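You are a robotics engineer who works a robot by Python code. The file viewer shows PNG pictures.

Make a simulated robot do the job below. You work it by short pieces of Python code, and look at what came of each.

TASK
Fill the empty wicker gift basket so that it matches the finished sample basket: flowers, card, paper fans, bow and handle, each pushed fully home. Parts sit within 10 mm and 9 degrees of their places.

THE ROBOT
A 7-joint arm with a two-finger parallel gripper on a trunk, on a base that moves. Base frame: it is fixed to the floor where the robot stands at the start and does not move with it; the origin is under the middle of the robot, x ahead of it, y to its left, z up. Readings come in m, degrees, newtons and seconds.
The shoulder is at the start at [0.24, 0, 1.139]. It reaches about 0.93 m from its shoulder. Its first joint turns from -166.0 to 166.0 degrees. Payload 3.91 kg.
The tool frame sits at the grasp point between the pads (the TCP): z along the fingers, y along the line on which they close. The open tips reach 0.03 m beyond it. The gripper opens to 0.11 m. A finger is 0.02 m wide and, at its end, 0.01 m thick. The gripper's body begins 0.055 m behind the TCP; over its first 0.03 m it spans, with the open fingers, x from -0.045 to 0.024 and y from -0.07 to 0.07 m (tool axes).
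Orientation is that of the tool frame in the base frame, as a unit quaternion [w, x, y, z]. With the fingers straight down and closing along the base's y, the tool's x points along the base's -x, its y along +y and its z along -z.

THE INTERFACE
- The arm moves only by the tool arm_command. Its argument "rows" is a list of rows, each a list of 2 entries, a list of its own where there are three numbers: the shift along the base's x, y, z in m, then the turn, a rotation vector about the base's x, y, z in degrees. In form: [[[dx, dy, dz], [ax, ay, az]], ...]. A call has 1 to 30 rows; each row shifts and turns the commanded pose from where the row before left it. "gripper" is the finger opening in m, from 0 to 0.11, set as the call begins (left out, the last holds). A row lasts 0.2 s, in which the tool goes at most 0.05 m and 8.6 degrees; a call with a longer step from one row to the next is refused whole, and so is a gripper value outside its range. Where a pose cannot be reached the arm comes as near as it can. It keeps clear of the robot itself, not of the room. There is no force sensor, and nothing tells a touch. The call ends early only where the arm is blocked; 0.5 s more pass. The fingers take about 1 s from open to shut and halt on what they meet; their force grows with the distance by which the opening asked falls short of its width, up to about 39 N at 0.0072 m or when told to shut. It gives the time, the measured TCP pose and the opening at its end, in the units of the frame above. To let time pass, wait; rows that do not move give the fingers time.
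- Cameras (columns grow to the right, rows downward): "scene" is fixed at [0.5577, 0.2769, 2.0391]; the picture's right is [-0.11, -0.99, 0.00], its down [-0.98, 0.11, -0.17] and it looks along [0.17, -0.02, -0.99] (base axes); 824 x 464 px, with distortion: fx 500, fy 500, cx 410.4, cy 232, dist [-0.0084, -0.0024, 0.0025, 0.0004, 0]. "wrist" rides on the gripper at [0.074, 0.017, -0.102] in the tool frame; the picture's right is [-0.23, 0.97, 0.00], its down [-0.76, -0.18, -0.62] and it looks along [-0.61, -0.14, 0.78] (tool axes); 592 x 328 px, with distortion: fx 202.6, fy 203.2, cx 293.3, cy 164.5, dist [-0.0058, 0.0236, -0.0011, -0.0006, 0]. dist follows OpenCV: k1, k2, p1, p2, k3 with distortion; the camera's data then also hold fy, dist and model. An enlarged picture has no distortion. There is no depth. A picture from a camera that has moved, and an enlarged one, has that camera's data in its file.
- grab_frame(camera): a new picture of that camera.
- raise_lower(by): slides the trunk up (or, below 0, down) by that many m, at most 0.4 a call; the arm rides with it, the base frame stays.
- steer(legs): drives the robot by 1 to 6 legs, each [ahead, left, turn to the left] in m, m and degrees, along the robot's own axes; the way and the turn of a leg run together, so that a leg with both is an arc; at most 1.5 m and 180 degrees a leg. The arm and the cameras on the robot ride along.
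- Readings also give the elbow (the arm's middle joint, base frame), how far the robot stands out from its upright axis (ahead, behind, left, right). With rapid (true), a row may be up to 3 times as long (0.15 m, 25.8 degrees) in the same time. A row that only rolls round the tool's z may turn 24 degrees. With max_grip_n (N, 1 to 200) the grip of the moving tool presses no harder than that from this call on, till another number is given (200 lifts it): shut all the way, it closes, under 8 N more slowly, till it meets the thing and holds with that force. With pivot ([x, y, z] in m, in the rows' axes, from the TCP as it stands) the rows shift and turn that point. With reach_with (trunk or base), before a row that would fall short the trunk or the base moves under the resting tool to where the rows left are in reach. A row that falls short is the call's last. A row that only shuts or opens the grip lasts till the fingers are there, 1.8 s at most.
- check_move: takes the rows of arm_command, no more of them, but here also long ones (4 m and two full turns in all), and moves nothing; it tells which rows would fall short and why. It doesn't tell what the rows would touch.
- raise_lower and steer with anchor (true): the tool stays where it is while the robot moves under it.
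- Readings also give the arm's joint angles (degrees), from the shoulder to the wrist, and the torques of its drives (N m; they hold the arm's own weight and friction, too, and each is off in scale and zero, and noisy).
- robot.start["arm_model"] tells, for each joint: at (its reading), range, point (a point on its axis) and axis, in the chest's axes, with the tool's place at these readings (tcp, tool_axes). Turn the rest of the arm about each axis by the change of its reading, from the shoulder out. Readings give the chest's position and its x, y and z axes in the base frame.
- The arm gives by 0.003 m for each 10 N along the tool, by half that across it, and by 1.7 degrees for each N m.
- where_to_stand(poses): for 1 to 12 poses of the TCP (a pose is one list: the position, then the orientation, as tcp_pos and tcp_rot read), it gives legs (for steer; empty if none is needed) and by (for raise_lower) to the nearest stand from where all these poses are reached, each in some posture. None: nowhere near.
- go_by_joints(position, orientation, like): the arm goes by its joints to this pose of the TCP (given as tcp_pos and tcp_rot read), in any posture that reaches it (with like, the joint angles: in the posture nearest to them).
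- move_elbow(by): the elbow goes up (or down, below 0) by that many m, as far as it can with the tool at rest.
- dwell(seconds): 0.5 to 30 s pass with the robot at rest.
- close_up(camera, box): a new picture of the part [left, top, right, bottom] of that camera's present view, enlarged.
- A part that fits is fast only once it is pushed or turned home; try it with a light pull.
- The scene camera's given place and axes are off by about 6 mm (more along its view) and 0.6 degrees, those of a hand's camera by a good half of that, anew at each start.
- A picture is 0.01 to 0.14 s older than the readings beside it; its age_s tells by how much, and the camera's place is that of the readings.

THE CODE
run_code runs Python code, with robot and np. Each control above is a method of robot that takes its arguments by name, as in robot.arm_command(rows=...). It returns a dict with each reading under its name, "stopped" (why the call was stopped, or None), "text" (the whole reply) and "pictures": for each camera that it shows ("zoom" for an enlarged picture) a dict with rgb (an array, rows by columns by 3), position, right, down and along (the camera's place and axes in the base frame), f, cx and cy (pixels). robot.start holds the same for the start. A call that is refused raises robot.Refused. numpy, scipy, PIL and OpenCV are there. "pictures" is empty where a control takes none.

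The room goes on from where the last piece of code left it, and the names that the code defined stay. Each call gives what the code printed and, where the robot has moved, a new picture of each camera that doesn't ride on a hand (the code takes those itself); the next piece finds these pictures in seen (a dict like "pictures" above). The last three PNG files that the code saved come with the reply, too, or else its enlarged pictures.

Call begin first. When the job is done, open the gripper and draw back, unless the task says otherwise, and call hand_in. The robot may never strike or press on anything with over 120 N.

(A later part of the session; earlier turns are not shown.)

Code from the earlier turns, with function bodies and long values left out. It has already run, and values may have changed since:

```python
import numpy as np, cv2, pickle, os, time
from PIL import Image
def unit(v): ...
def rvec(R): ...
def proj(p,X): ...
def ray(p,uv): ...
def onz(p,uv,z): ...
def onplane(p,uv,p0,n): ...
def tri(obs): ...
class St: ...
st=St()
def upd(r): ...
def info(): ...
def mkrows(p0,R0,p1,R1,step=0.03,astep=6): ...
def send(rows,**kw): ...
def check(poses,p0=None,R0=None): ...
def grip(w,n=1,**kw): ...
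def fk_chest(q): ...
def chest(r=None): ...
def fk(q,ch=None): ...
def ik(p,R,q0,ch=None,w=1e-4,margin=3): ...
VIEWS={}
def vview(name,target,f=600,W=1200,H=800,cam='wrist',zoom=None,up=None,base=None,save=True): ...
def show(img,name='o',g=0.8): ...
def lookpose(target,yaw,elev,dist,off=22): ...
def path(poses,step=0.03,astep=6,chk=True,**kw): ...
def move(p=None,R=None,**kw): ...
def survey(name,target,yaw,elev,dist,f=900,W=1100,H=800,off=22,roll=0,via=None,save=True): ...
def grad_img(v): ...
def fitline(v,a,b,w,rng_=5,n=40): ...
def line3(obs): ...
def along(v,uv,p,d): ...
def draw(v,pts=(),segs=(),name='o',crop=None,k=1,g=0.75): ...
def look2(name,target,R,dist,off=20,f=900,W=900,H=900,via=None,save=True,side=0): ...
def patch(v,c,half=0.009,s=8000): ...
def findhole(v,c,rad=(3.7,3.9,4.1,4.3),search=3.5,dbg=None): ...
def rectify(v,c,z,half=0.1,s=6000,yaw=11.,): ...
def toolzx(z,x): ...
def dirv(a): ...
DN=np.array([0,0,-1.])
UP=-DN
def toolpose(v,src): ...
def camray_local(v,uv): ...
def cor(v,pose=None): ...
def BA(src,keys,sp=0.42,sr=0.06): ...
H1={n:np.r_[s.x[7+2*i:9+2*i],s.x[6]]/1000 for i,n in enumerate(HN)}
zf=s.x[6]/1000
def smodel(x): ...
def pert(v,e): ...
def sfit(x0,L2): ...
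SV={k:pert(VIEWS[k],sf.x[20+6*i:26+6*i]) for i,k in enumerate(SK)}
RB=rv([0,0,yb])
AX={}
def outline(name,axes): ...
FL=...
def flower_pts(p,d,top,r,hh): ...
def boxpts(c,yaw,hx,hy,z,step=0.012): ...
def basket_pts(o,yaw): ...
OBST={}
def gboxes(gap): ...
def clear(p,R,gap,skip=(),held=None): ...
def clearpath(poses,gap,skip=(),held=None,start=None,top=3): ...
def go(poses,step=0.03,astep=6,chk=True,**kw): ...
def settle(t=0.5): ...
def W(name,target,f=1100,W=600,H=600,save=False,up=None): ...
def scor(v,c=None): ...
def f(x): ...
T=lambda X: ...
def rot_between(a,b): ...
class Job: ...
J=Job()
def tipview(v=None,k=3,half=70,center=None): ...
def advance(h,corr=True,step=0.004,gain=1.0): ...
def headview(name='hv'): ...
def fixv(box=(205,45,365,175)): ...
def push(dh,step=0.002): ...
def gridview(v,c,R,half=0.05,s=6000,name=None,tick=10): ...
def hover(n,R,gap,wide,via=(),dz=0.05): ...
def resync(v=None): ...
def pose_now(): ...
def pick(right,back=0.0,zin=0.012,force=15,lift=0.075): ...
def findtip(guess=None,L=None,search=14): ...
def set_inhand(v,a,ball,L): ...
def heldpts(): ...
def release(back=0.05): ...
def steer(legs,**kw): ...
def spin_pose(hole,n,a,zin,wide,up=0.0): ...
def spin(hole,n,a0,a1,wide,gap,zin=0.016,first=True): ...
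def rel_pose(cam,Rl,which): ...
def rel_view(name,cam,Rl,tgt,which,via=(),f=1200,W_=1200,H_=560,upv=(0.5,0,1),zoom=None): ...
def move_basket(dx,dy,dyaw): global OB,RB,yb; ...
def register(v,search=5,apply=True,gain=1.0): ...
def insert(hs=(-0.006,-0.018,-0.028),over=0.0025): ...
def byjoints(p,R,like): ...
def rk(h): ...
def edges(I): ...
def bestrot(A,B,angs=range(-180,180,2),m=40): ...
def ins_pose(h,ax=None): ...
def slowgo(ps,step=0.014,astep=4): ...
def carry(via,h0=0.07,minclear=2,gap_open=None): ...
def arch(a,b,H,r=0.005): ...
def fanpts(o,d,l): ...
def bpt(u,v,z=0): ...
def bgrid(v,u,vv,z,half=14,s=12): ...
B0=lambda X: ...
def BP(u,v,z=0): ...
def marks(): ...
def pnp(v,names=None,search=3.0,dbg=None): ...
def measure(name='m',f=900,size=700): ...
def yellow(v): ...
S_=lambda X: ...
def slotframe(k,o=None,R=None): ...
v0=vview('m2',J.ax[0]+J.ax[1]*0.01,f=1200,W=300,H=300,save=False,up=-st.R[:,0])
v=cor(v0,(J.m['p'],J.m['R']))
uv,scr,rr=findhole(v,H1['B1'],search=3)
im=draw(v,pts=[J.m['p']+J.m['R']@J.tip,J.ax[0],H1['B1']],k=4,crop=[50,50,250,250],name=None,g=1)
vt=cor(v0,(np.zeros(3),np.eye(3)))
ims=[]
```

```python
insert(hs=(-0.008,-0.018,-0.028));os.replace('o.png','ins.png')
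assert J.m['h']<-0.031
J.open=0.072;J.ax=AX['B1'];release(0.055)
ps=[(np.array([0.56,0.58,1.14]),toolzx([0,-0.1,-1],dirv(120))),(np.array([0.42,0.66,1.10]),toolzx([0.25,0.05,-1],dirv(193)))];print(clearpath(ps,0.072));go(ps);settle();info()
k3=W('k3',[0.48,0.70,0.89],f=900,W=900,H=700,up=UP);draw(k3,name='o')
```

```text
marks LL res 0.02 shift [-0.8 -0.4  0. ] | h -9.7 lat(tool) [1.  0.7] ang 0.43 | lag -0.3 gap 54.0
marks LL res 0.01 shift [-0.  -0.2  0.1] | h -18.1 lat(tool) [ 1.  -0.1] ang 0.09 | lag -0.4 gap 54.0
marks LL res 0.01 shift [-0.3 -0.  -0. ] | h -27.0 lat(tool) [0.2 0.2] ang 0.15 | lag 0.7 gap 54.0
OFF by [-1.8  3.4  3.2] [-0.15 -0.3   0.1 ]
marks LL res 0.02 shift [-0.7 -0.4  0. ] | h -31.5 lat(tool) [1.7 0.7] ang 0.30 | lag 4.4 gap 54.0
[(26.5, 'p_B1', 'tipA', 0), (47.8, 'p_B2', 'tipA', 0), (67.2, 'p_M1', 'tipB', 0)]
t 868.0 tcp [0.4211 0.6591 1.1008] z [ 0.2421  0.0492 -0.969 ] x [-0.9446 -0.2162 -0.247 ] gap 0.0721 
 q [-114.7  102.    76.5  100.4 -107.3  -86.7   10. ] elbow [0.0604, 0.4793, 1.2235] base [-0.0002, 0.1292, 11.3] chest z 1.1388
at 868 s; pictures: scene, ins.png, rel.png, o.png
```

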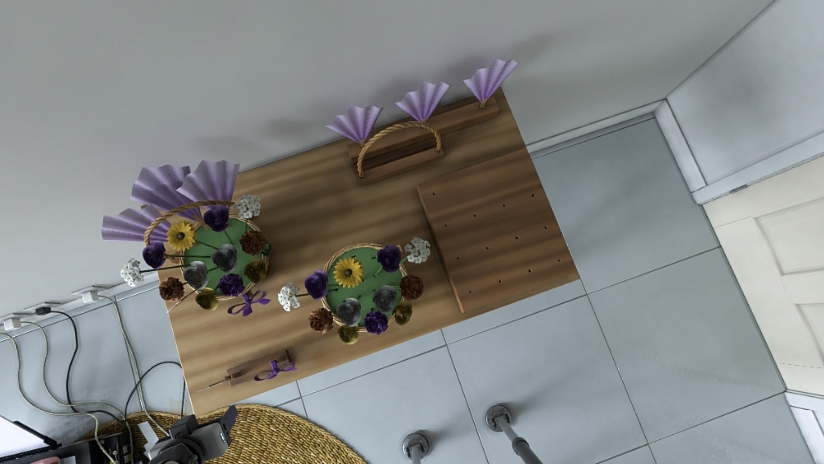

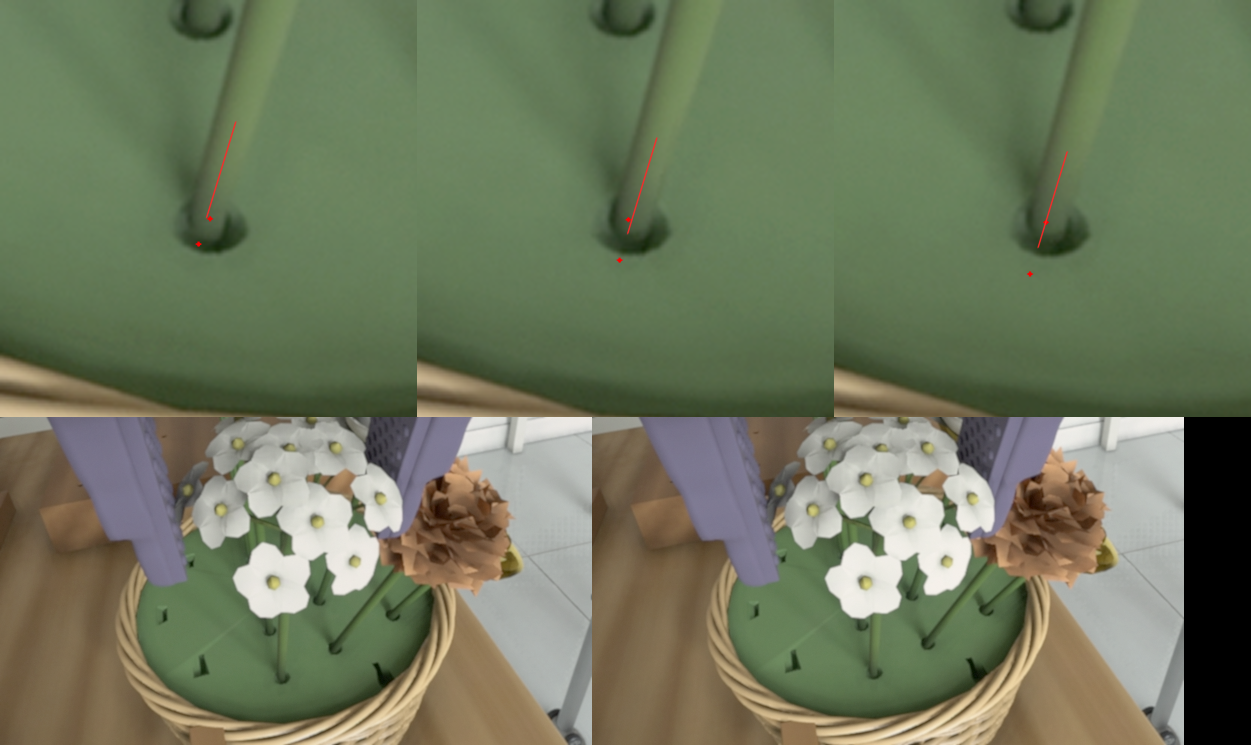

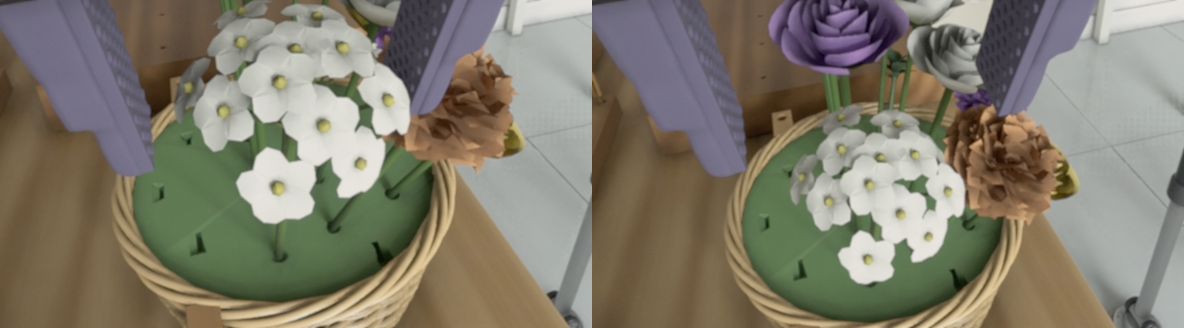

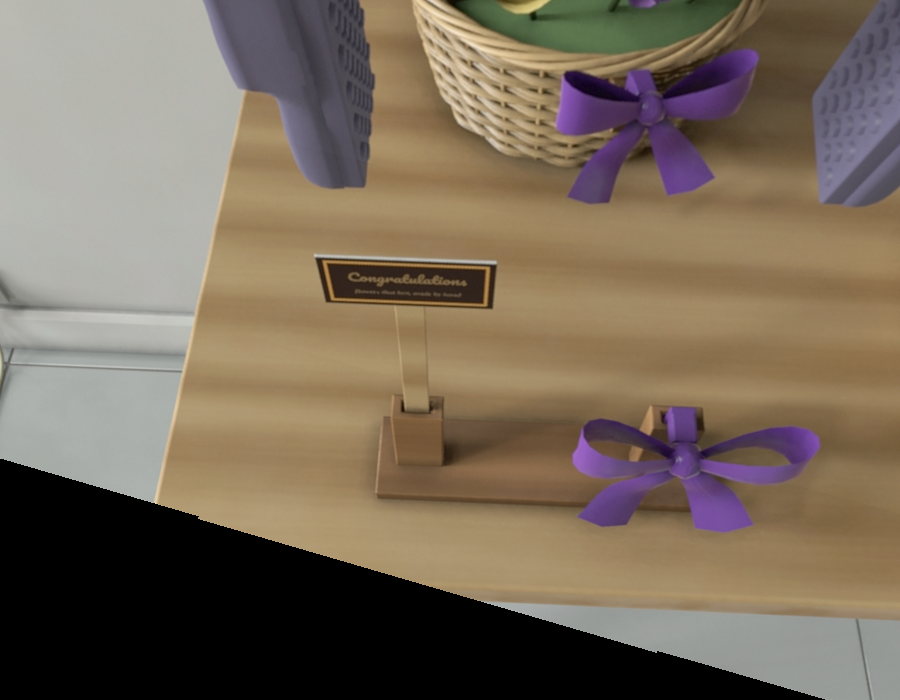

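```python
info()
import inspect, glob
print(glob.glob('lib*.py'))
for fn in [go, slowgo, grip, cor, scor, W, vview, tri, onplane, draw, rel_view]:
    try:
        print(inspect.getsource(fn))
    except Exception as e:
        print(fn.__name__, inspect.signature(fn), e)
```

```text
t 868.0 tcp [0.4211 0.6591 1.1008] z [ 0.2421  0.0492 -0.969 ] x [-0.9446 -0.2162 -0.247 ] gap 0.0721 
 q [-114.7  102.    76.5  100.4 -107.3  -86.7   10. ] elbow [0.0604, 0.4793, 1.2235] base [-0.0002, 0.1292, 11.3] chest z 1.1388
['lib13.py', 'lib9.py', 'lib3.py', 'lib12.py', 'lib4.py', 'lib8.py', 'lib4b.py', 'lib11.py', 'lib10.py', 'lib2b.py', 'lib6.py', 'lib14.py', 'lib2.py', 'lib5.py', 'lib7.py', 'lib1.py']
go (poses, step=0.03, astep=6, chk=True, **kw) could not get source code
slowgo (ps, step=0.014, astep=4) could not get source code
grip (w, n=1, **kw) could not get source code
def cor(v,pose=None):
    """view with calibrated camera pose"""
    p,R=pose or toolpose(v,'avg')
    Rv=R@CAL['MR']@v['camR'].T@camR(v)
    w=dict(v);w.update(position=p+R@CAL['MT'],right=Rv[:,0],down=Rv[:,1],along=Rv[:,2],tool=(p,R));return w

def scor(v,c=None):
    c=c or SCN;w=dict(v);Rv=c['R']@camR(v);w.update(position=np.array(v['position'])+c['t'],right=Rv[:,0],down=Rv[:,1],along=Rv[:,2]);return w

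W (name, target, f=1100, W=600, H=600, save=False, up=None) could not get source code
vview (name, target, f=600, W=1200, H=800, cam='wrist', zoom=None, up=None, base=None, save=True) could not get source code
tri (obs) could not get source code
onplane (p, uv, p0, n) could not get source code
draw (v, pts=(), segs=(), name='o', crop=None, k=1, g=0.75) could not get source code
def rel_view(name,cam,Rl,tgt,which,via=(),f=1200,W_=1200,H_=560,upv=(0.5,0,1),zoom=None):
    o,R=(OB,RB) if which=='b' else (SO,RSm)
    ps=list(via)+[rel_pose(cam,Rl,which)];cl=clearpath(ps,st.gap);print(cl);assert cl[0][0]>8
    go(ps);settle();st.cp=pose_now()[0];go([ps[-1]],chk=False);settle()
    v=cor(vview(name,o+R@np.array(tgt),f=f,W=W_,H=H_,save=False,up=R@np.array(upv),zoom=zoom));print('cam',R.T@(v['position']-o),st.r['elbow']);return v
at 868 s; pictures: none, as the robot has not moved
```

```python
print(list(VIEWS.keys()))
sc=robot.grab_frame(camera='scene')['pictures']['scene']
show(cv2.resize(sc['rgb'],None,fx=1.6,fy=1.6,interpolation=cv2.INTER_CUBIC),'a')
show(VIEWS['k3']['rgb'],'b');show(VIEWS['k1']['rgb'],'c')
for k in ['k1','k2','k3']: print(k,VIEWS[k]['position'],VIEWS[k]['along'],VIEWS[k]['f'])
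print(list(OBST.keys()))
```

```text
['a1', 'b1', 'b2', 'back', 'c1', 'c2', 'c3', 's1', 's2', 's3', 's4', 'k1', 'k2', 'r1', 'r2', 'd1', 'd2', 'd3', 'd4', 'd5', 'd6', 'e1', 'e2', 'e3', 'e4', 'e5', 'e6', 's5', 's6', 'gx', 'gy', 'p', 'p1', 'p2', 'sc_succ', 'p3', 'sc_b', 'sc_s', 'sc_r', 'm', 'hv', 'tip', 'cb1', 'cs1', 'sc_f', 'wf', 'g', 'sc_h', 'hv2', 'm2', 'k3']
k1 [0.2823 0.4881 1.1021] [ 0.5193  0.5309 -0.6697] 1000.0
k2 [0.4637 0.4216 1.0705] [ 0.0549  0.6679 -0.7423] 1100.0
k3 [0.323  0.6561 1.1794] [ 0.4727  0.1322 -0.8713] 900.0
['s_S', 's_F3', 's_F2', 's_F1', 's_M4', 's_M3', 's_M2', 's_M1', 's_B5', 's_B4', 's_B3', 's_B2', 's_B1', 'basket', 'sbasket', 'rack', 'p_S', 'p_F3', 'p_F2', 'bow', 'card', 'p_F1', 'p_M4', 'p_M3', 'p_M2', 'handle', 'fan0', 'fan1', 'fan2', 'p_B5', 'p_B4', 'p_B3', 'p_M1', 'p_B2', 's_fL', 's_fC', 's_fR', 's_handle', 's_bow', 'p_B1']
at 868 s; pictures: a.png, b.png, c.png
```

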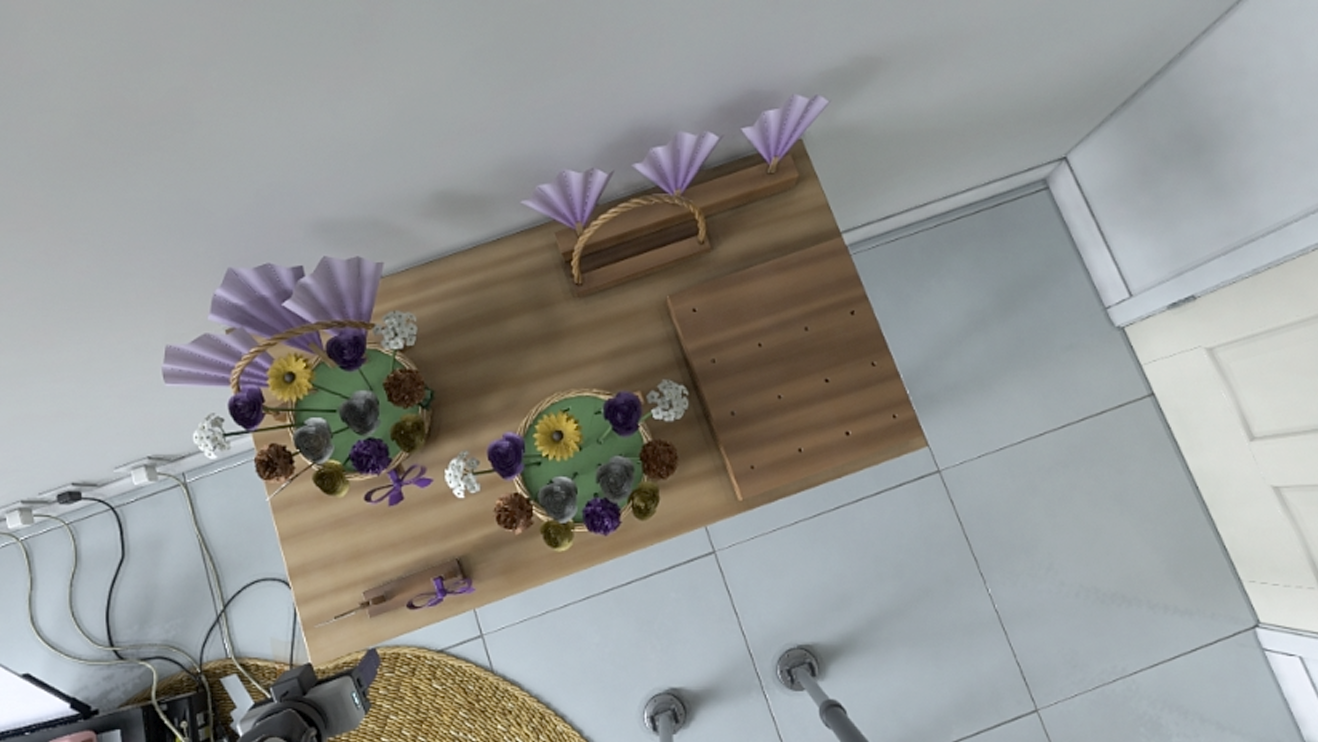

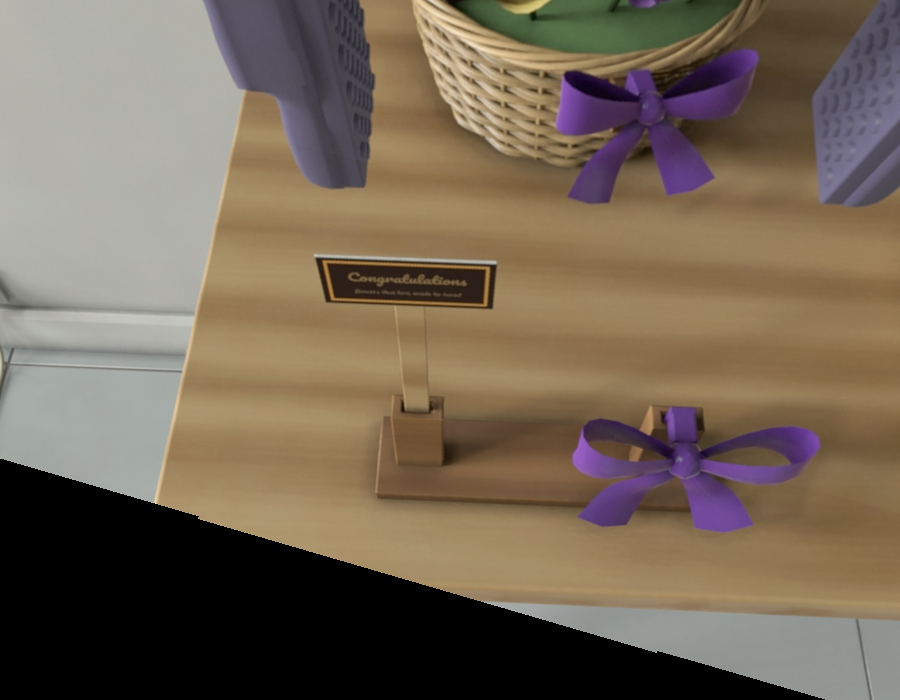

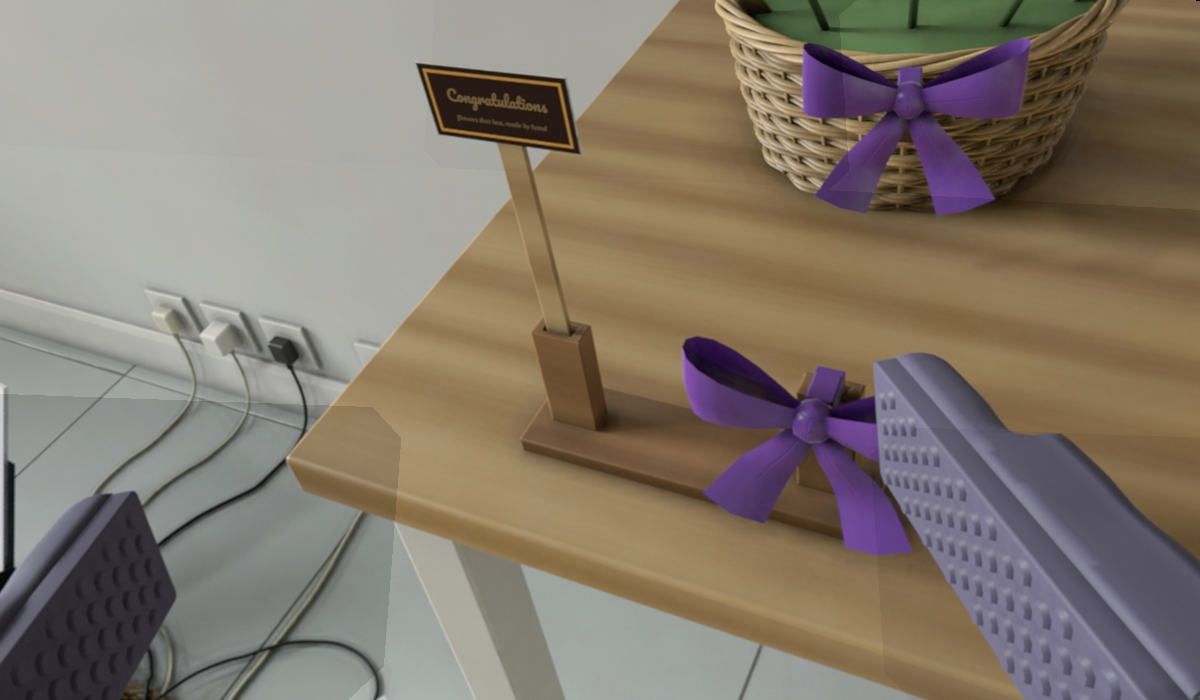

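```python
k1=cor(VIEWS['k1']);k3=cor(VIEWS['k3']);k2=cor(VIEWS['k2'])
c3=dict(TL=(314,255),TR=(497,262),BL=(327,303),BR=(492,309));c1=dict(TL=(417,63),TR=(566,78),BL=(438,134),BR=(580,154))
CK={}
for n in c3:
    CK[n],r=tri([(k1,c1[n]),(k3,c3[n])]);print(n,CK[n],r)
print(np.linalg.norm(CK['TL']-CK['TR']),np.linalg.norm(CK['TL']-CK['BL']),np.degrees(np.arctan2(*(CK['TL']-CK['TR'])[[1,0]])))
o,d,w,n=slotframe('card');print(o,d,w,n)
# sample card: top mid distance from the mouth
Tm=BP(*(np.array([-83.2,144.4,72.5])+[-83.2,95.6,99.1])/2);print('top along',(Tm-o)@d,(Tm-o)@w,(Tm-o)@n)
for nm,x,gap in [('face,cam left',w,0.014),('face,cam right',-w,0.014),('edge,cam front',-n,0.068),('edge,cam back',n,0.068)]:
    R=toolzx(-d,x)
    for above in (0.004,0.010):
        p=o+d*((Tm-o)@d+above)
        print(nm,above,clearpath([(p,R)],gap,start=(p+d*0.07,R),top=4))
show(VIEWS['k2']['rgb'],'a');show(SV['s1']['rgb'],'b');show(SV['s3']['rgb'],'c')
```

```text
TL [0.4677 0.7384 0.9582] [0.3755 0.3755]
TR [0.4798 0.6838 0.9588] [0.3719 0.3719]
BL [0.4672 0.7372 0.9321] [0.2789 0.2789]
BR [0.4803 0.6841 0.9313] [0.4465 0.4465]
0.055976184287356276 0.026148543326917732 102.54705211010948
[0.6022 0.4416 0.8697] [-0.3941  0.3612  0.8451] [-0.2108  0.8595 -0.4657] [0.8946 0.3617 0.2625]
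top along 0.10287645556706752 0.0005738965383410237 -0.003327992295732626
face,cam left 0.004 [(-5.5, 'p_M1', 'finA', 0), (11.0, 'p_F1', 'tipB', 0), (13.5, 'p_B1', 'body', 0), (47.7, 'p_B2', 'body', 0)]
face,cam left 0.01 [(-5.5, 'p_M1', 'finA', 0), (14.2, 'p_F1', 'tipB', 0), (16.4, 'p_B1', 'body', 0), (49.8, 'p_B2', 'body', 0)]
face,cam right 0.004 [(-5.5, 'p_M1', 'finB', 0), (11.0, 'p_F1', 'tipA', 0), (13.5, 'p_B1', 'body', 0), (47.7, 'p_B2', 'body', 0)]
face,cam right 0.01 [(-5.5, 'p_M1', 'finB', 0), (14.2, 'p_F1', 'tipA', 0), (16.4, 'p_B1', 'body', 0), (49.8, 'p_B2', 'body', 0)]
edge,cam front 0.004 [(-12.0, 'p_M1', 'tipB', 0), (1.7, 'p_F1', 'tipB', 0), (19.0, 'p_M2', 'finB', 0), (25.4, 'p_B1', 'box', 0)]
edge,cam front 0.01 [(-12.0, 'p_M1', 'tipB', 0), (6.9, 'p_F1', 'tipB', 0), (20.5, 'p_M2', 'finB', 0), (27.5, 'p_B1', 'box', 0)]
edge,cam back 0.004 [(-12.0, 'p_M1', 'tipA', 0), (1.7, 'p_F1', 'tipA', 0), (19.0, 'p_M2', 'finA', 0), (35.7, 'p_B1', 'cam', 0)]
edge,cam back 0.01 [(-12.0, 'p_M1', 'tipA', 0), (6.9, 'p_F1', 'tipA', 0), (20.5, 'p_M2', 'finA', 0), (41.7, 'p_B1', 'cam', 0)]
at 868 s; pictures: a.png, b.png, c.png
```

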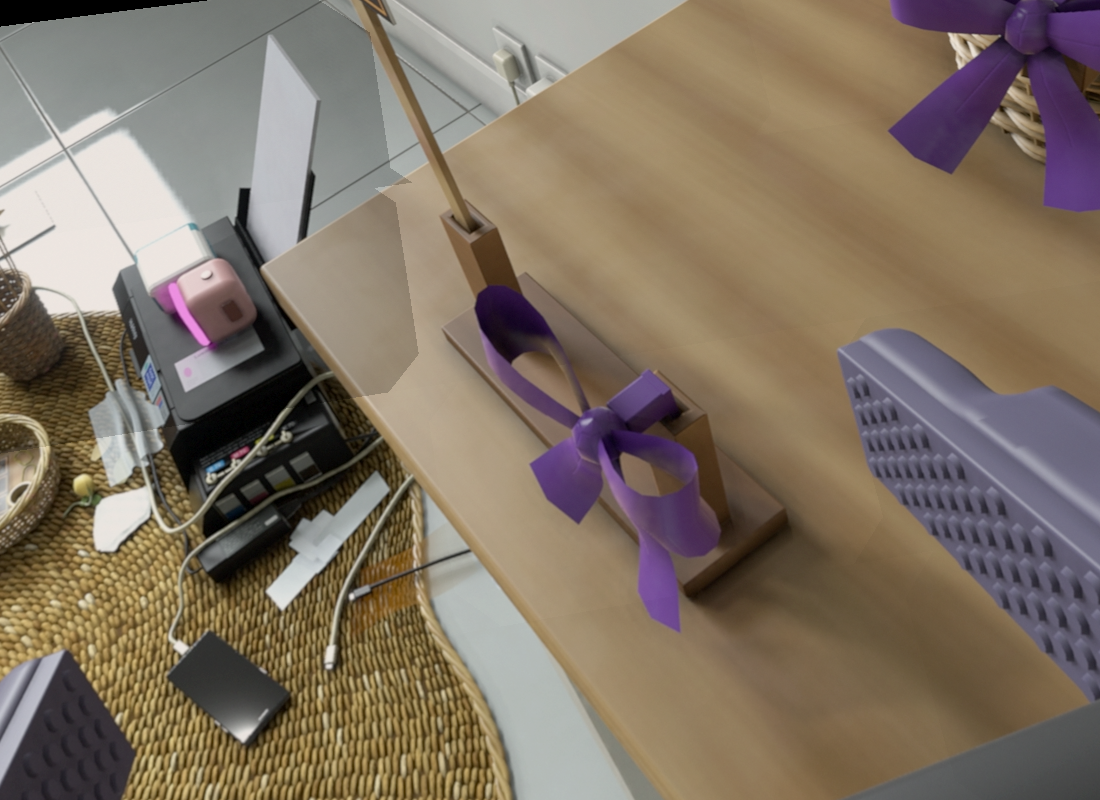

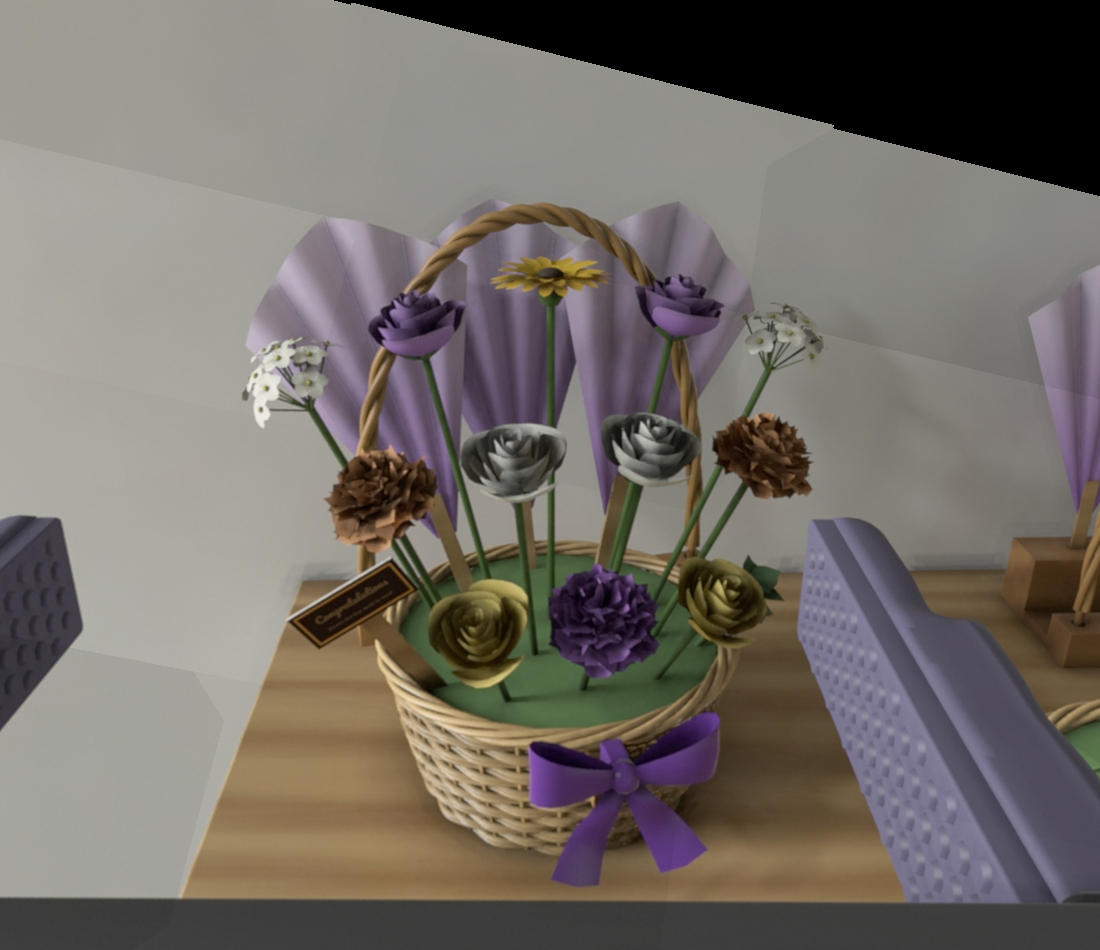

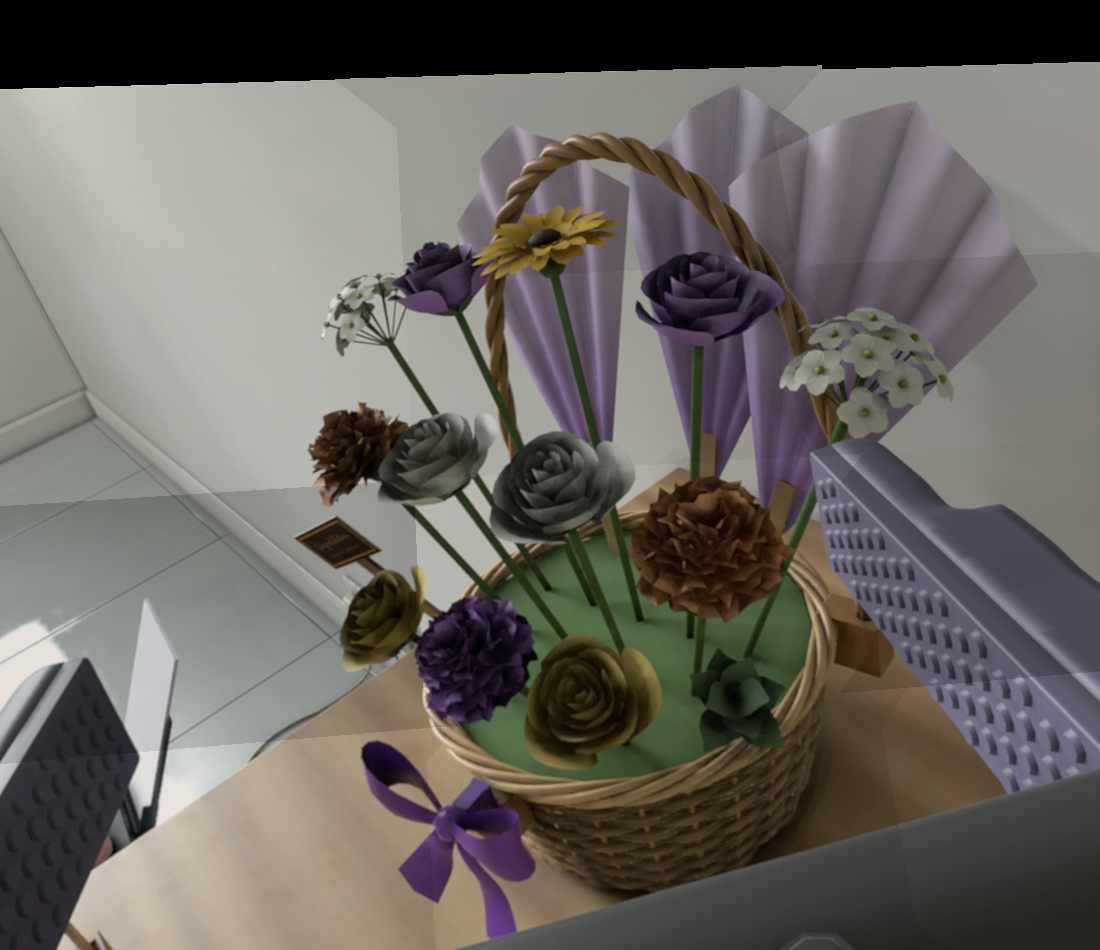

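```python
o,d,w,n=slotframe('card');SF=np.array([w,n,d]).T
for k,f in [('M1','brown1'),('F1','olive1'),('B1','white1'),('M2','grey1')]:
    p,a=AX[k];top=FL[f]['top']+0.0145
    print(k,'top(w,n,d)',(SF.T@(p+a*top-o)*1000).round(1),'centre',(SF.T@(p+a*(top-FL[f]['hh']/2)-o)*1000).round(1),'axis',(SF.T@a).round(2),'r',FL[f]['r'])
def cardpts(o,d,w,n,top=0.103,L=0.138):
    P=[np.r_[o+d*(top-s)+w*t-n*0.002,0.001] for s in np.linspace(0,0.027,6) for t in np.linspace(-0.028,0.028,12)]
    P+=[np.r_[o+d*(top-s)+w*t,0.001] for s in np.arange(0.027,L-0.04,0.005) for t in (-0.004,0.004)]
    return np.array(P)
for h in (0,0.01,0.02,0.035,0.05,0.07):
    C=cardpts(o+d*h,d,w,n)
    print(h,{k:round(1000*(np.linalg.norm(C[:,None,:3]-OBST[k][None,:,:3],axis=-1)-C[:,3:]-OBST[k][None,:,3]).min(),1) for k in ('p_M1','p_F1','p_B1')})
for tilt in (0,15,30,45,60,90):
  for gw in (0.0,0.010,0.016):
    z=-d*np.cos(np.radians(tilt))-w*np.sin(np.radians(tilt))
    R=toolzx(z,np.cross(z,n) if np.cross(z,n)@w>0 or tilt==90 else -np.cross(z,n))
    c=o+d*0.090+w*gw-n*0.002  # pad point on card, 12 mm from finger end
    p=c-z*0.019
    print(tilt,gw,clearpath([(p,R)],0.012,start=(p+d*0.05,R),top=3))
```

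```text
M1 top(w,n,d) [-37.5  28.  132.8] centre [-35.4  26.4 116.5] axis [-0.12  0.09  0.99] r 0.029
F1 top(w,n,d) [-46.5 -37.7  80. ] centre [-43.3 -35.1  63. ] axis [-0.18 -0.15  0.97] r 0.029
B1 top(w,n,d) [-24.8 102.4 163.2] centre [-23.5  97.4 147. ] axis [-0.07  0.3   0.95] r 0.029
M2 top(w,n,d) [-102.3   15.9  113. ] centre [-96.2  15.   96.1] axis [-0.34  0.05  0.94] r 0.03
0 {'p_M1': np.float64(7.2), 'p_F1': np.float64(9.0), 'p_B1': np.float64(48.9)}
0.01 {'p_M1': np.float64(0.9), 'p_F1': np.float64(14.8), 'p_B1': np.float64(51.9)}
0.02 {'p_M1': np.float64(-0.2), 'p_F1': np.float64(22.4), 'p_B1': np.float64(54.9)}
0.035 {'p_M1': np.float64(-0.1), 'p_F1': np.float64(23.4), 'p_B1': np.float64(59.5)}
0.05 {'p_M1': np.float64(1.6), 'p_F1': np.float64(23.4), 'p_B1': np.float64(64.0)}
0.07 {'p_M1': np.float64(11.5), 'p_F1': np.float64(24.5), 'p_B1': np.float64(70.1)}
0 0.0 [(-5.2, 'p_M1', 'finA', 0), (11.7, 'p_F1', 'tipB', 0), (16.2, 'p_B1', 'body', 0)]
0 0.01 [(4.7, 'p_M1', 'finA', 0), (16.7, 'p_B1', 'body', 0), (20.2, 'p_F1', 'tipB', 0)]
0 0.016 [(10.6, 'p_M1', 'finA', 0), (18.1, 'p_B1', 'body', 0), (25.3, 'p_F1', 'tipB', 0)]
15 0.0 [(-2.6, 'p_M1', 'tipA', 0), (11.6, 'p_F1', 'tipB', 0), (21.4, 'p_B1', 'body', 0)]
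15 0.01 [(6.0, 'p_M1', 'tipA', 0), (19.5, 'p_F1', 'tipB', 0), (25.8, 'p_B1', 'body', 0)]
15 0.016 [(11.6, 'p_M1', 'tipA', 0), (24.3, 'p_F1', 'tipB', 0), (28.9, 'p_B1', 'body', 0)]
30 0.0 [(-4.2, 'p_M1', 'tipA', 0), (13.0, 'p_F1', 'tipB', 0), (31.1, 'p_B1', 'body', 0)]
30 0.01 [(4.1, 'p_M1', 'tipA', 0), (20.1, 'p_F1', 'tipB', 0), (34.3, 'bow', 'cam', 0)]
30 0.016 [(9.8, 'p_M1', 'tipA', 0), (24.8, 'p_F1', 'tipB', 0), (29.4, 'card', 'cam', 0)]
45 0.0 [(-3.6, 'p_M1', 'tipA', 0), (15.2, 'p_F1', 'tipB', 0), (17.4, 'bow', 'cam', 0)]
45 0.01 [(4.0, 'p_M1', 'tipA', 0), (14.3, 'card', 'wrist', 0), (14.7, 'bow', 'cam', 0)]
45 0.016 [(9.6, 'p_M1', 'tipA', 0), (10.0, 'card', 'wrist', 0), (12.7, 'bow', 'cam', 0)]
60 0.0 [(-34.5, 'card', 'wrist', 0), (-4.3, 'p_M1', 'tipA', 0), (12.1, 'bow', 'cam', 0)]
60 0.01 [(-40.0, 'card', 'wrist', 0), (3.9, 'p_M1', 'tipA', 0), (7.9, 'bow', 'cam', 0)]
60 0.016 [(-40.0, 'card', 'wrist', 0), (6.0, 'bow', 'cam', 0), (9.6, 'p_M1', 'tipA', 0)]
90 0.0 [(-31.2, 'bow', 'wrist', 0), (-3.2, 'card', 'wrist', 0), (-1.6, 'p_M1', 'tipB', 0)]
90 0.01 [(-32.2, 'bow', 'body', 0), (-9.0, 'card', 'wrist', 0), (7.5, 'p_M1', 'tipB', 0)]
90 0.016 [(-35.0, 'bow', 'body', 0), (-12.0, 'card', 'wrist', 0), (13.3, 'p_M1', 'tipB', 0)]
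at 868 s; pictures: none, as the robot has not moved
```

```python
cw=unit(CK['TL']-CK['TR']);cw[2]=0;cw=unit(cw);cn=np.cross(cw,UP);ctop=(CK['TL']+CK['TR'])/2
print(cw,cn,ctop)
OBST['card']=cardpts(ctop-UP*0.103,UP,cw,cn)
RC=toolzx(DN,-cw)
Rins=toolzx(-d,-w);pins=o+d*0.113+w*0.0165-n*0.002
for p,R in [(ctop+cw*0.0165+UP*0.01,RC),(pins+d*0.06,Rins),(pins,Rins)]:
    q,e,ea,pts=ik(p,R,np.array([-115,102,77,100,-107,-87,-80.]));print(q.round(0),e,ea,pts[3])
ps=[(ctop+cn*0.035+UP*0.11+cw*0.0,RC)]
print(clearpath(ps,0.072),check(ps))
st.cp,st.cR=pose_now()
go(ps);settle();info()
k4=W('k4',ctop-UP*0.05,f=1200,W=800,H=800,up=cn);show(k4['rgb'],'a')
```

```text
[-0.2172  0.9761  0.    ] [0.9761 0.2172 0.    ] [0.4737 0.7111 0.9585]
[-96.  96.  92.  80. -97. -89. -75.] 9.741862062612293e-07 0.0010685783712148897 [0.1679 0.5285 1.177 ]
[-107.   89.   83.  111. -117.  -76.  -99.] 4.946153187878158e-07 0.0007778571064727691 [0.0983 0.5088 1.139 ]
[-104.   85.   88.  113. -110.  -71. -101.] 6.637181615893019e-07 0.0011246773802555243 [0.1147 0.5142 1.1109]
[(79.0, 'card', 'tipA', 0), (115.5, 's_M1', 'tipB', 0), (125.4, 's_M2', 'tipB', 0)] every row is in reach
t 872.0 tcp [0.5078 0.7192 1.0682] z [-0.0031  0.0025 -1.    ] x [ 0.2207 -0.9753 -0.0031] gap 0.0721 
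 q [ -90.1  107.3   92.2   73.7 -107.1  -92.9  -74.8] elbow [0.2045, 0.5191, 1.2456] base [-0.0002, 0.1292, 11.3] chest z 1.1391
at 872 s; pictures: scene, a.png
```

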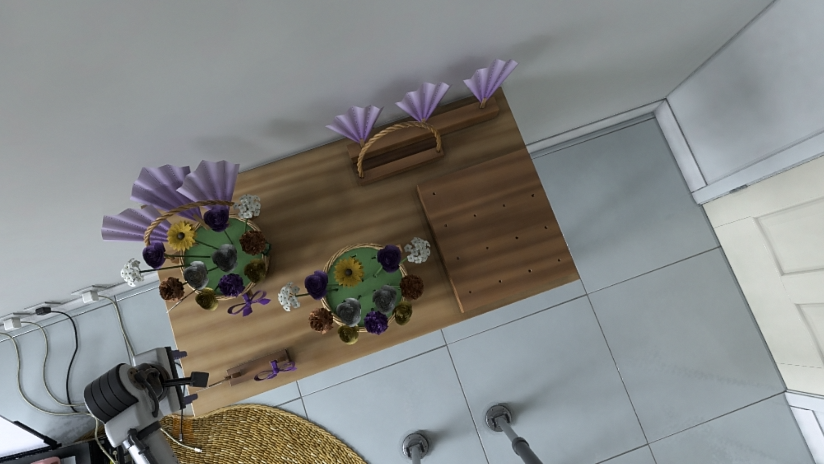

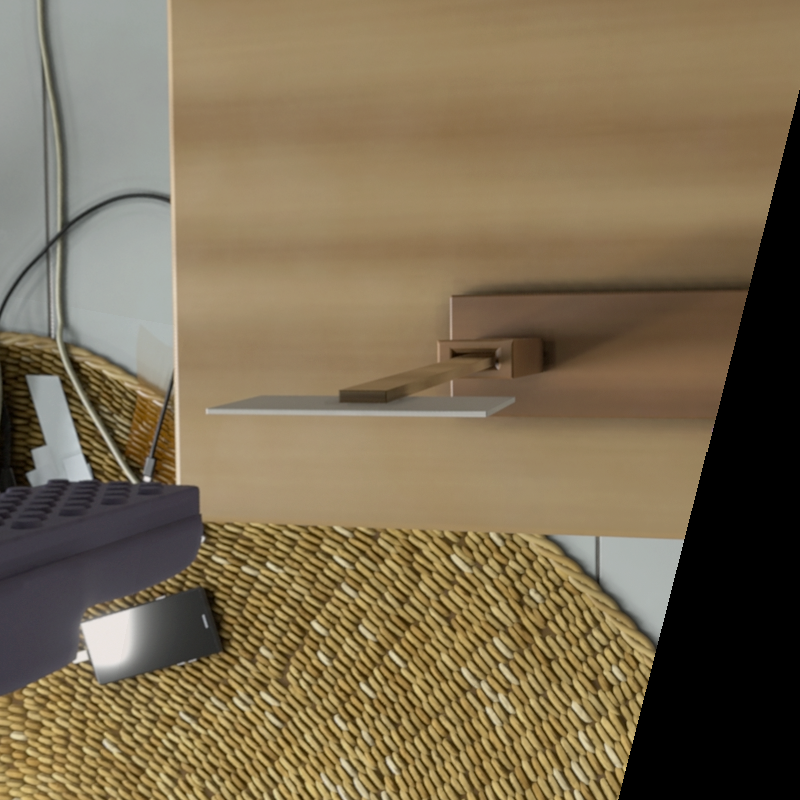

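```python
c4=dict(TL=(207,411),TR=(486,414),BR=(514,400))
for nme in c4:
    X,r=tri([(k1,c1[nme]),(k3,c3[nme]),(k4,c4[nme])]);print(nme,X,r,onz(k4,c4[nme],0.9585 if nme[0]=='T' else 0.9317))
a=draw(k4,crop=(190,320,570,440),k=3,name=None)
k4b=W('k4b',np.array([0.4828,0.7147,0.8382]),f=1215,W=200,H=120,up=cn)
b=draw(k4b,k=5,name=None)
Image.fromarray(np.vstack([a,np.pad(b,((0,0),(0,a.shape[1]-b.shape[1]),(0,0)))])).save('a.png')
show(SV['s5']['rgb'],'b');show(SV['s6']['rgb'],'c')
```

```text
TL [0.4683 0.7387 0.9576] [0.4424 0.5273 0.3818] [0.4687 0.738  0.9585]
TR [0.4808 0.6842 0.958 ] [0.4782 0.658  0.3836] [0.4812 0.6841 0.9585]
BR [0.4815 0.6846 0.9301] [0.6518 0.8483 0.6086] [0.4823 0.6841 0.9317]
at 872 s; pictures: a.png, b.png, c.png
```

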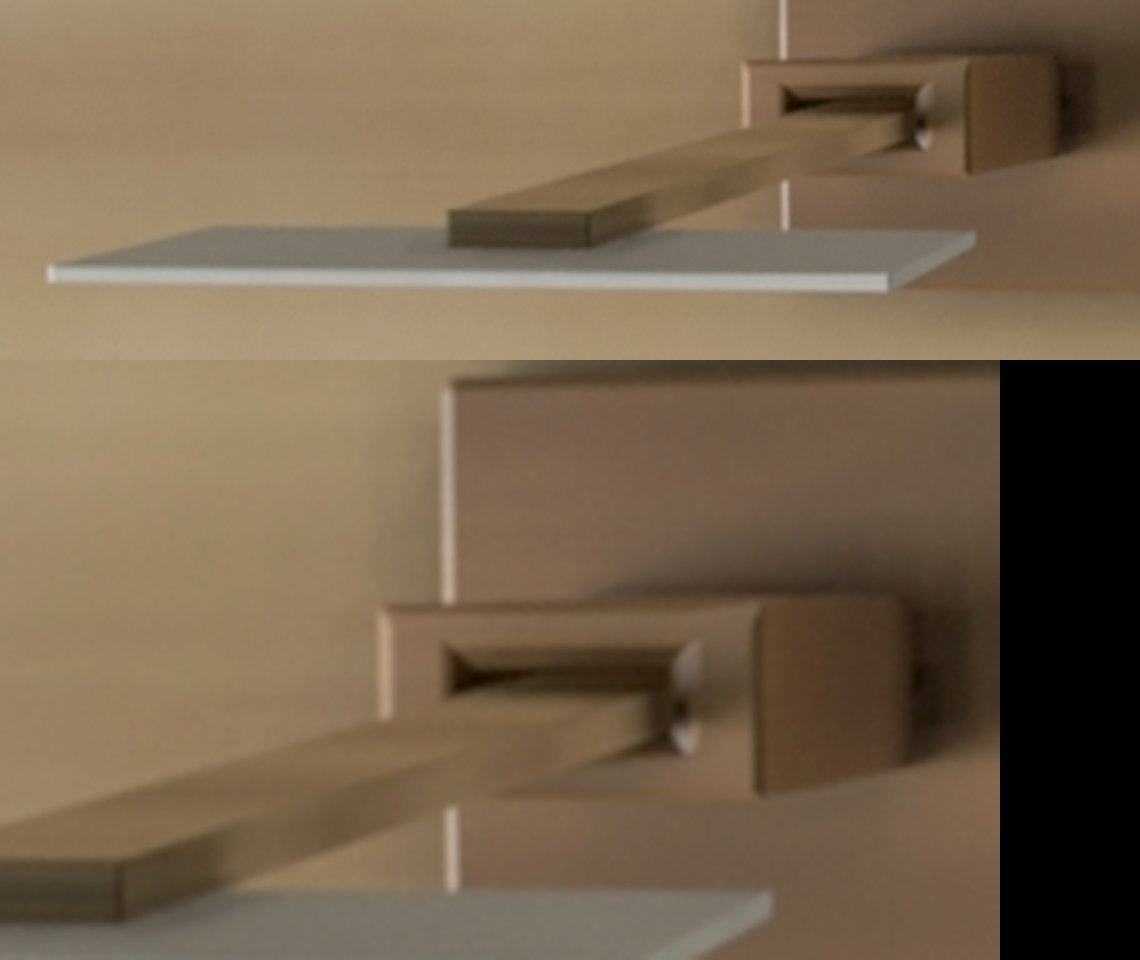

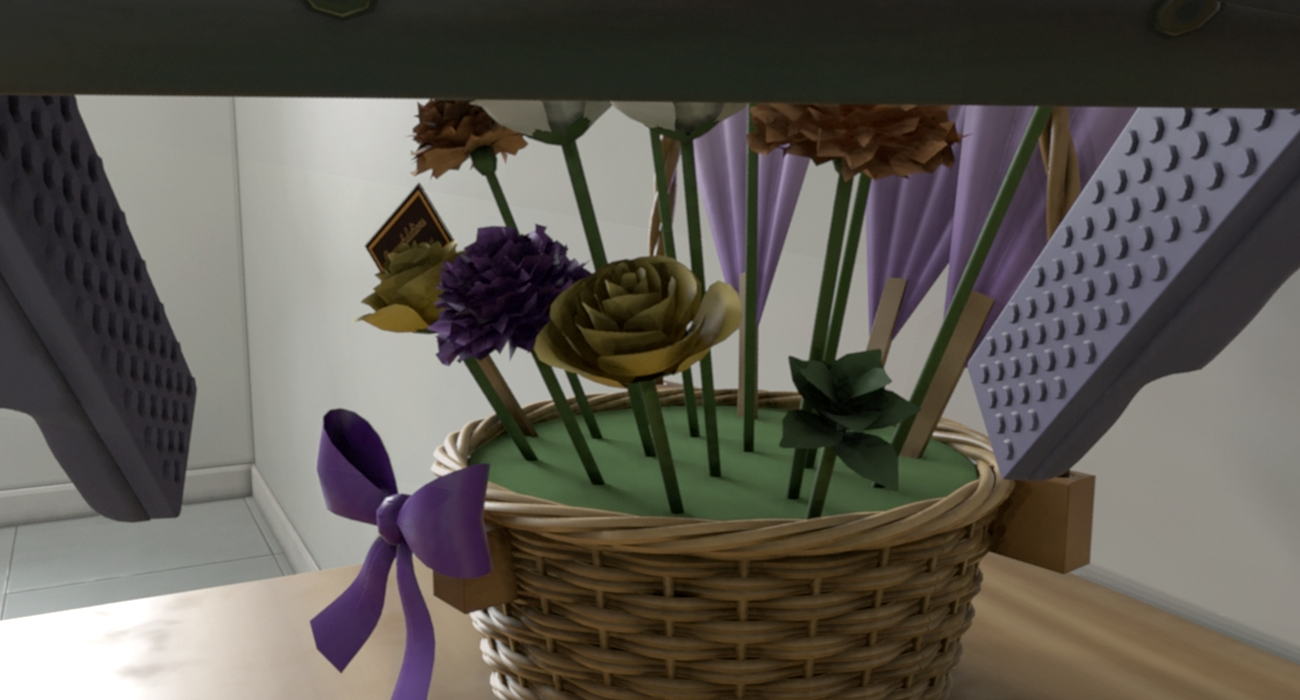

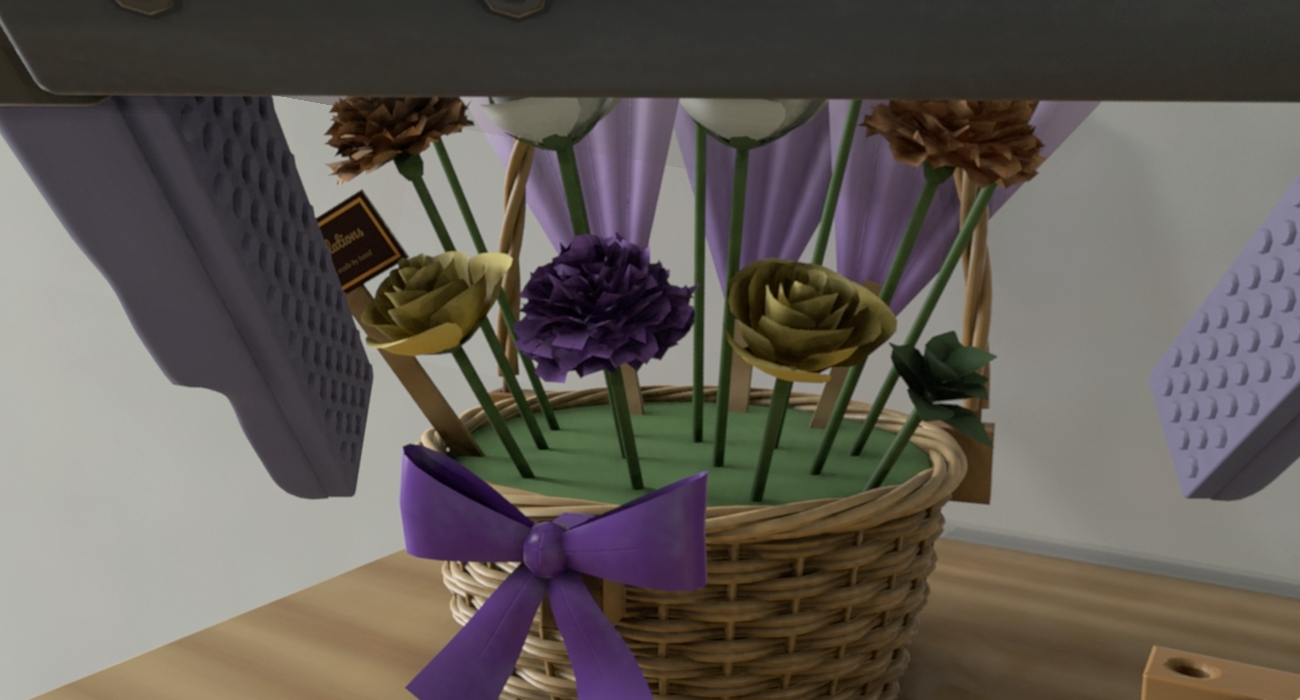

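```python
TL=onz(k4,(207,411),0.958);TR=onz(k4,(486,414),0.958)
# stick at socket mouth: right-back corner (190+912/3,320+105/3) and right-front corner (190+912/3,320+138/3)
sb=onz(k4,(494,355),0.8382);sf=onz(k4,(494,366),0.8382)
tb=onz(k4,(190+592/3,320+211/3),0.941);tf=onz(k4,(190+592/3,320+247/3),0.941);tl=onz(k4,(190+448/3,320+211/3),0.941)
cw0=unit(TL-TR);print('yaw',np.degrees(np.arctan2(cw0[1],cw0[0])),np.linalg.norm(TL-TR))
top=(TL+TR)/2
for nme,X in dict(sb=sb,sf=sf,tb=tb,tf=tf,tl=tl).items(): print(nme,((X-top)@np.array([cw0,np.cross(cw0,UP),UP]).T*1000).round(1))
cd=unit((tb+tf)/2-(sb+sf)/2);print(cd@cw0,cd@np.cross(cw0,UP))
cd=unit(cd-cw0*(cd@cw0));cw=cw0;cn=np.cross(cw,cd);ctop=top
RC=toolzx(-cd,-cw);pg=ctop+cw*0.017+cd*0.010
go([(pg+cd*0.035,RC)],gripper=0.022,max_grip_n=200);settle();st.cp=pose_now()[0];go([(pg+cd*0.026,RC)],chk=False);settle()
k5=W('k5',ctop-UP*0.03,f=1200,W=800,H=500,up=cn)
p,R=k5['tool'];print((p-pg)@RC*1000,rvec(R@RC.T))
draw(k5,pts=[TL,TR],segs=[(p+R@[x,0,0.03],p+R@[x,0,0.056]) for x in (-0.0105,0.0105)],name='a')
```

```text
yaw 103.01029503178071 0.055521745839117474
sb [  -5.     8.5 -119.8]
sf [  -5.     5.4 -119.8]
tb [ -4.    3.4 -17. ]
tf [ -3.9   1.  -17. ]
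tl [  6.2   3.3 -17. ]
0.010062692475120812 -0.04655741818912839
[ -0.3958  -1.1128 -24.6982] [0.1011 0.0564 0.3028]
at 875 s; pictures: scene, a.png
```

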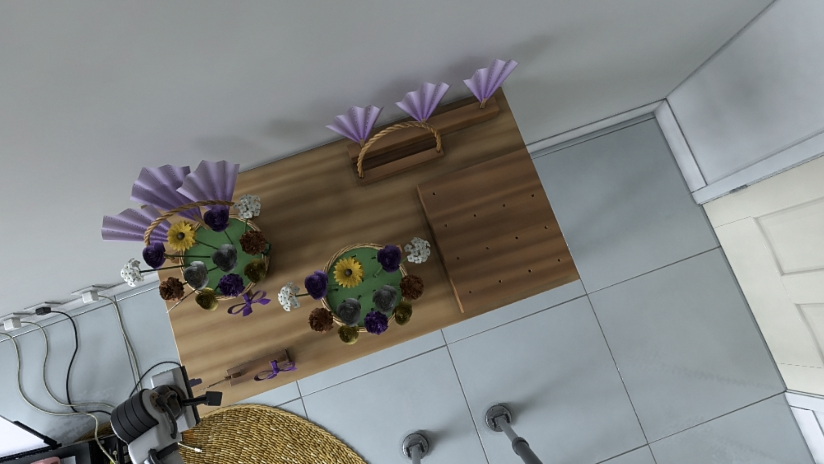

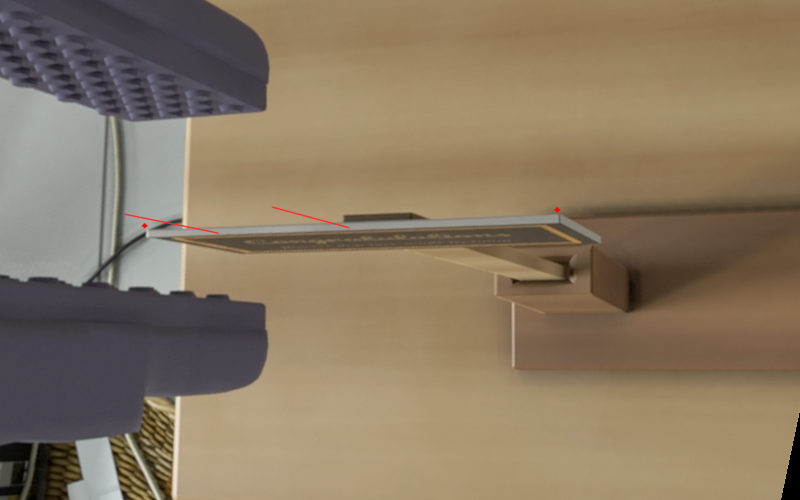

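```python
TL=onz(k5,(147,233),0.958);TR=onz(k5,(559,219),0.958);ctop=(TL+TR)/2;cw1=unit(TL-TR)
print(np.degrees(np.arctan2(cw1[1],cw1[0])),np.linalg.norm(TL-TR),(ctop-top)@RC*1000)
pg=ctop+cw*0.018+cd*0.010
st.cp,st.cR=k5['tool'][0].copy(),k5['tool'][1].copy()
go([(pg+cd*0.012,RC)],step=0.006,chk=False);settle();st.cp=pose_now()[0]
go([(pg,RC)],step=0.006,chk=False);settle();p,R=pose_now();print('err',(p-pg)@RC*1000,rvec(R@RC.T))
k6=W('k6',ctop-UP*0.03,f=1200,W=900,H=420,up=cn);a=k6['rgb']
grip(0.0,max_grip_n=30);settle(1.0);print('gap',st.gap)
k7=W('k7',ctop-UP*0.03,f=1200,W=900,H=420,up=cn);b=k7['rgb']
J.gp=k7['tool'];print('moved',(J.gp[0]-p)@RC*1000)
show(np.vstack([a,b]),'a')
```

```text
102.90678770339083 0.05529023697520721 [ 0.3706  1.1068 -0.0516]
err [-0.5178 -1.177   2.1627] [ 0.0844  0.0989 -0.2252]
gap 0.0003
moved [ 0.0476  0.0211 -0.0492]
at 880 s; pictures: scene, a.png
```

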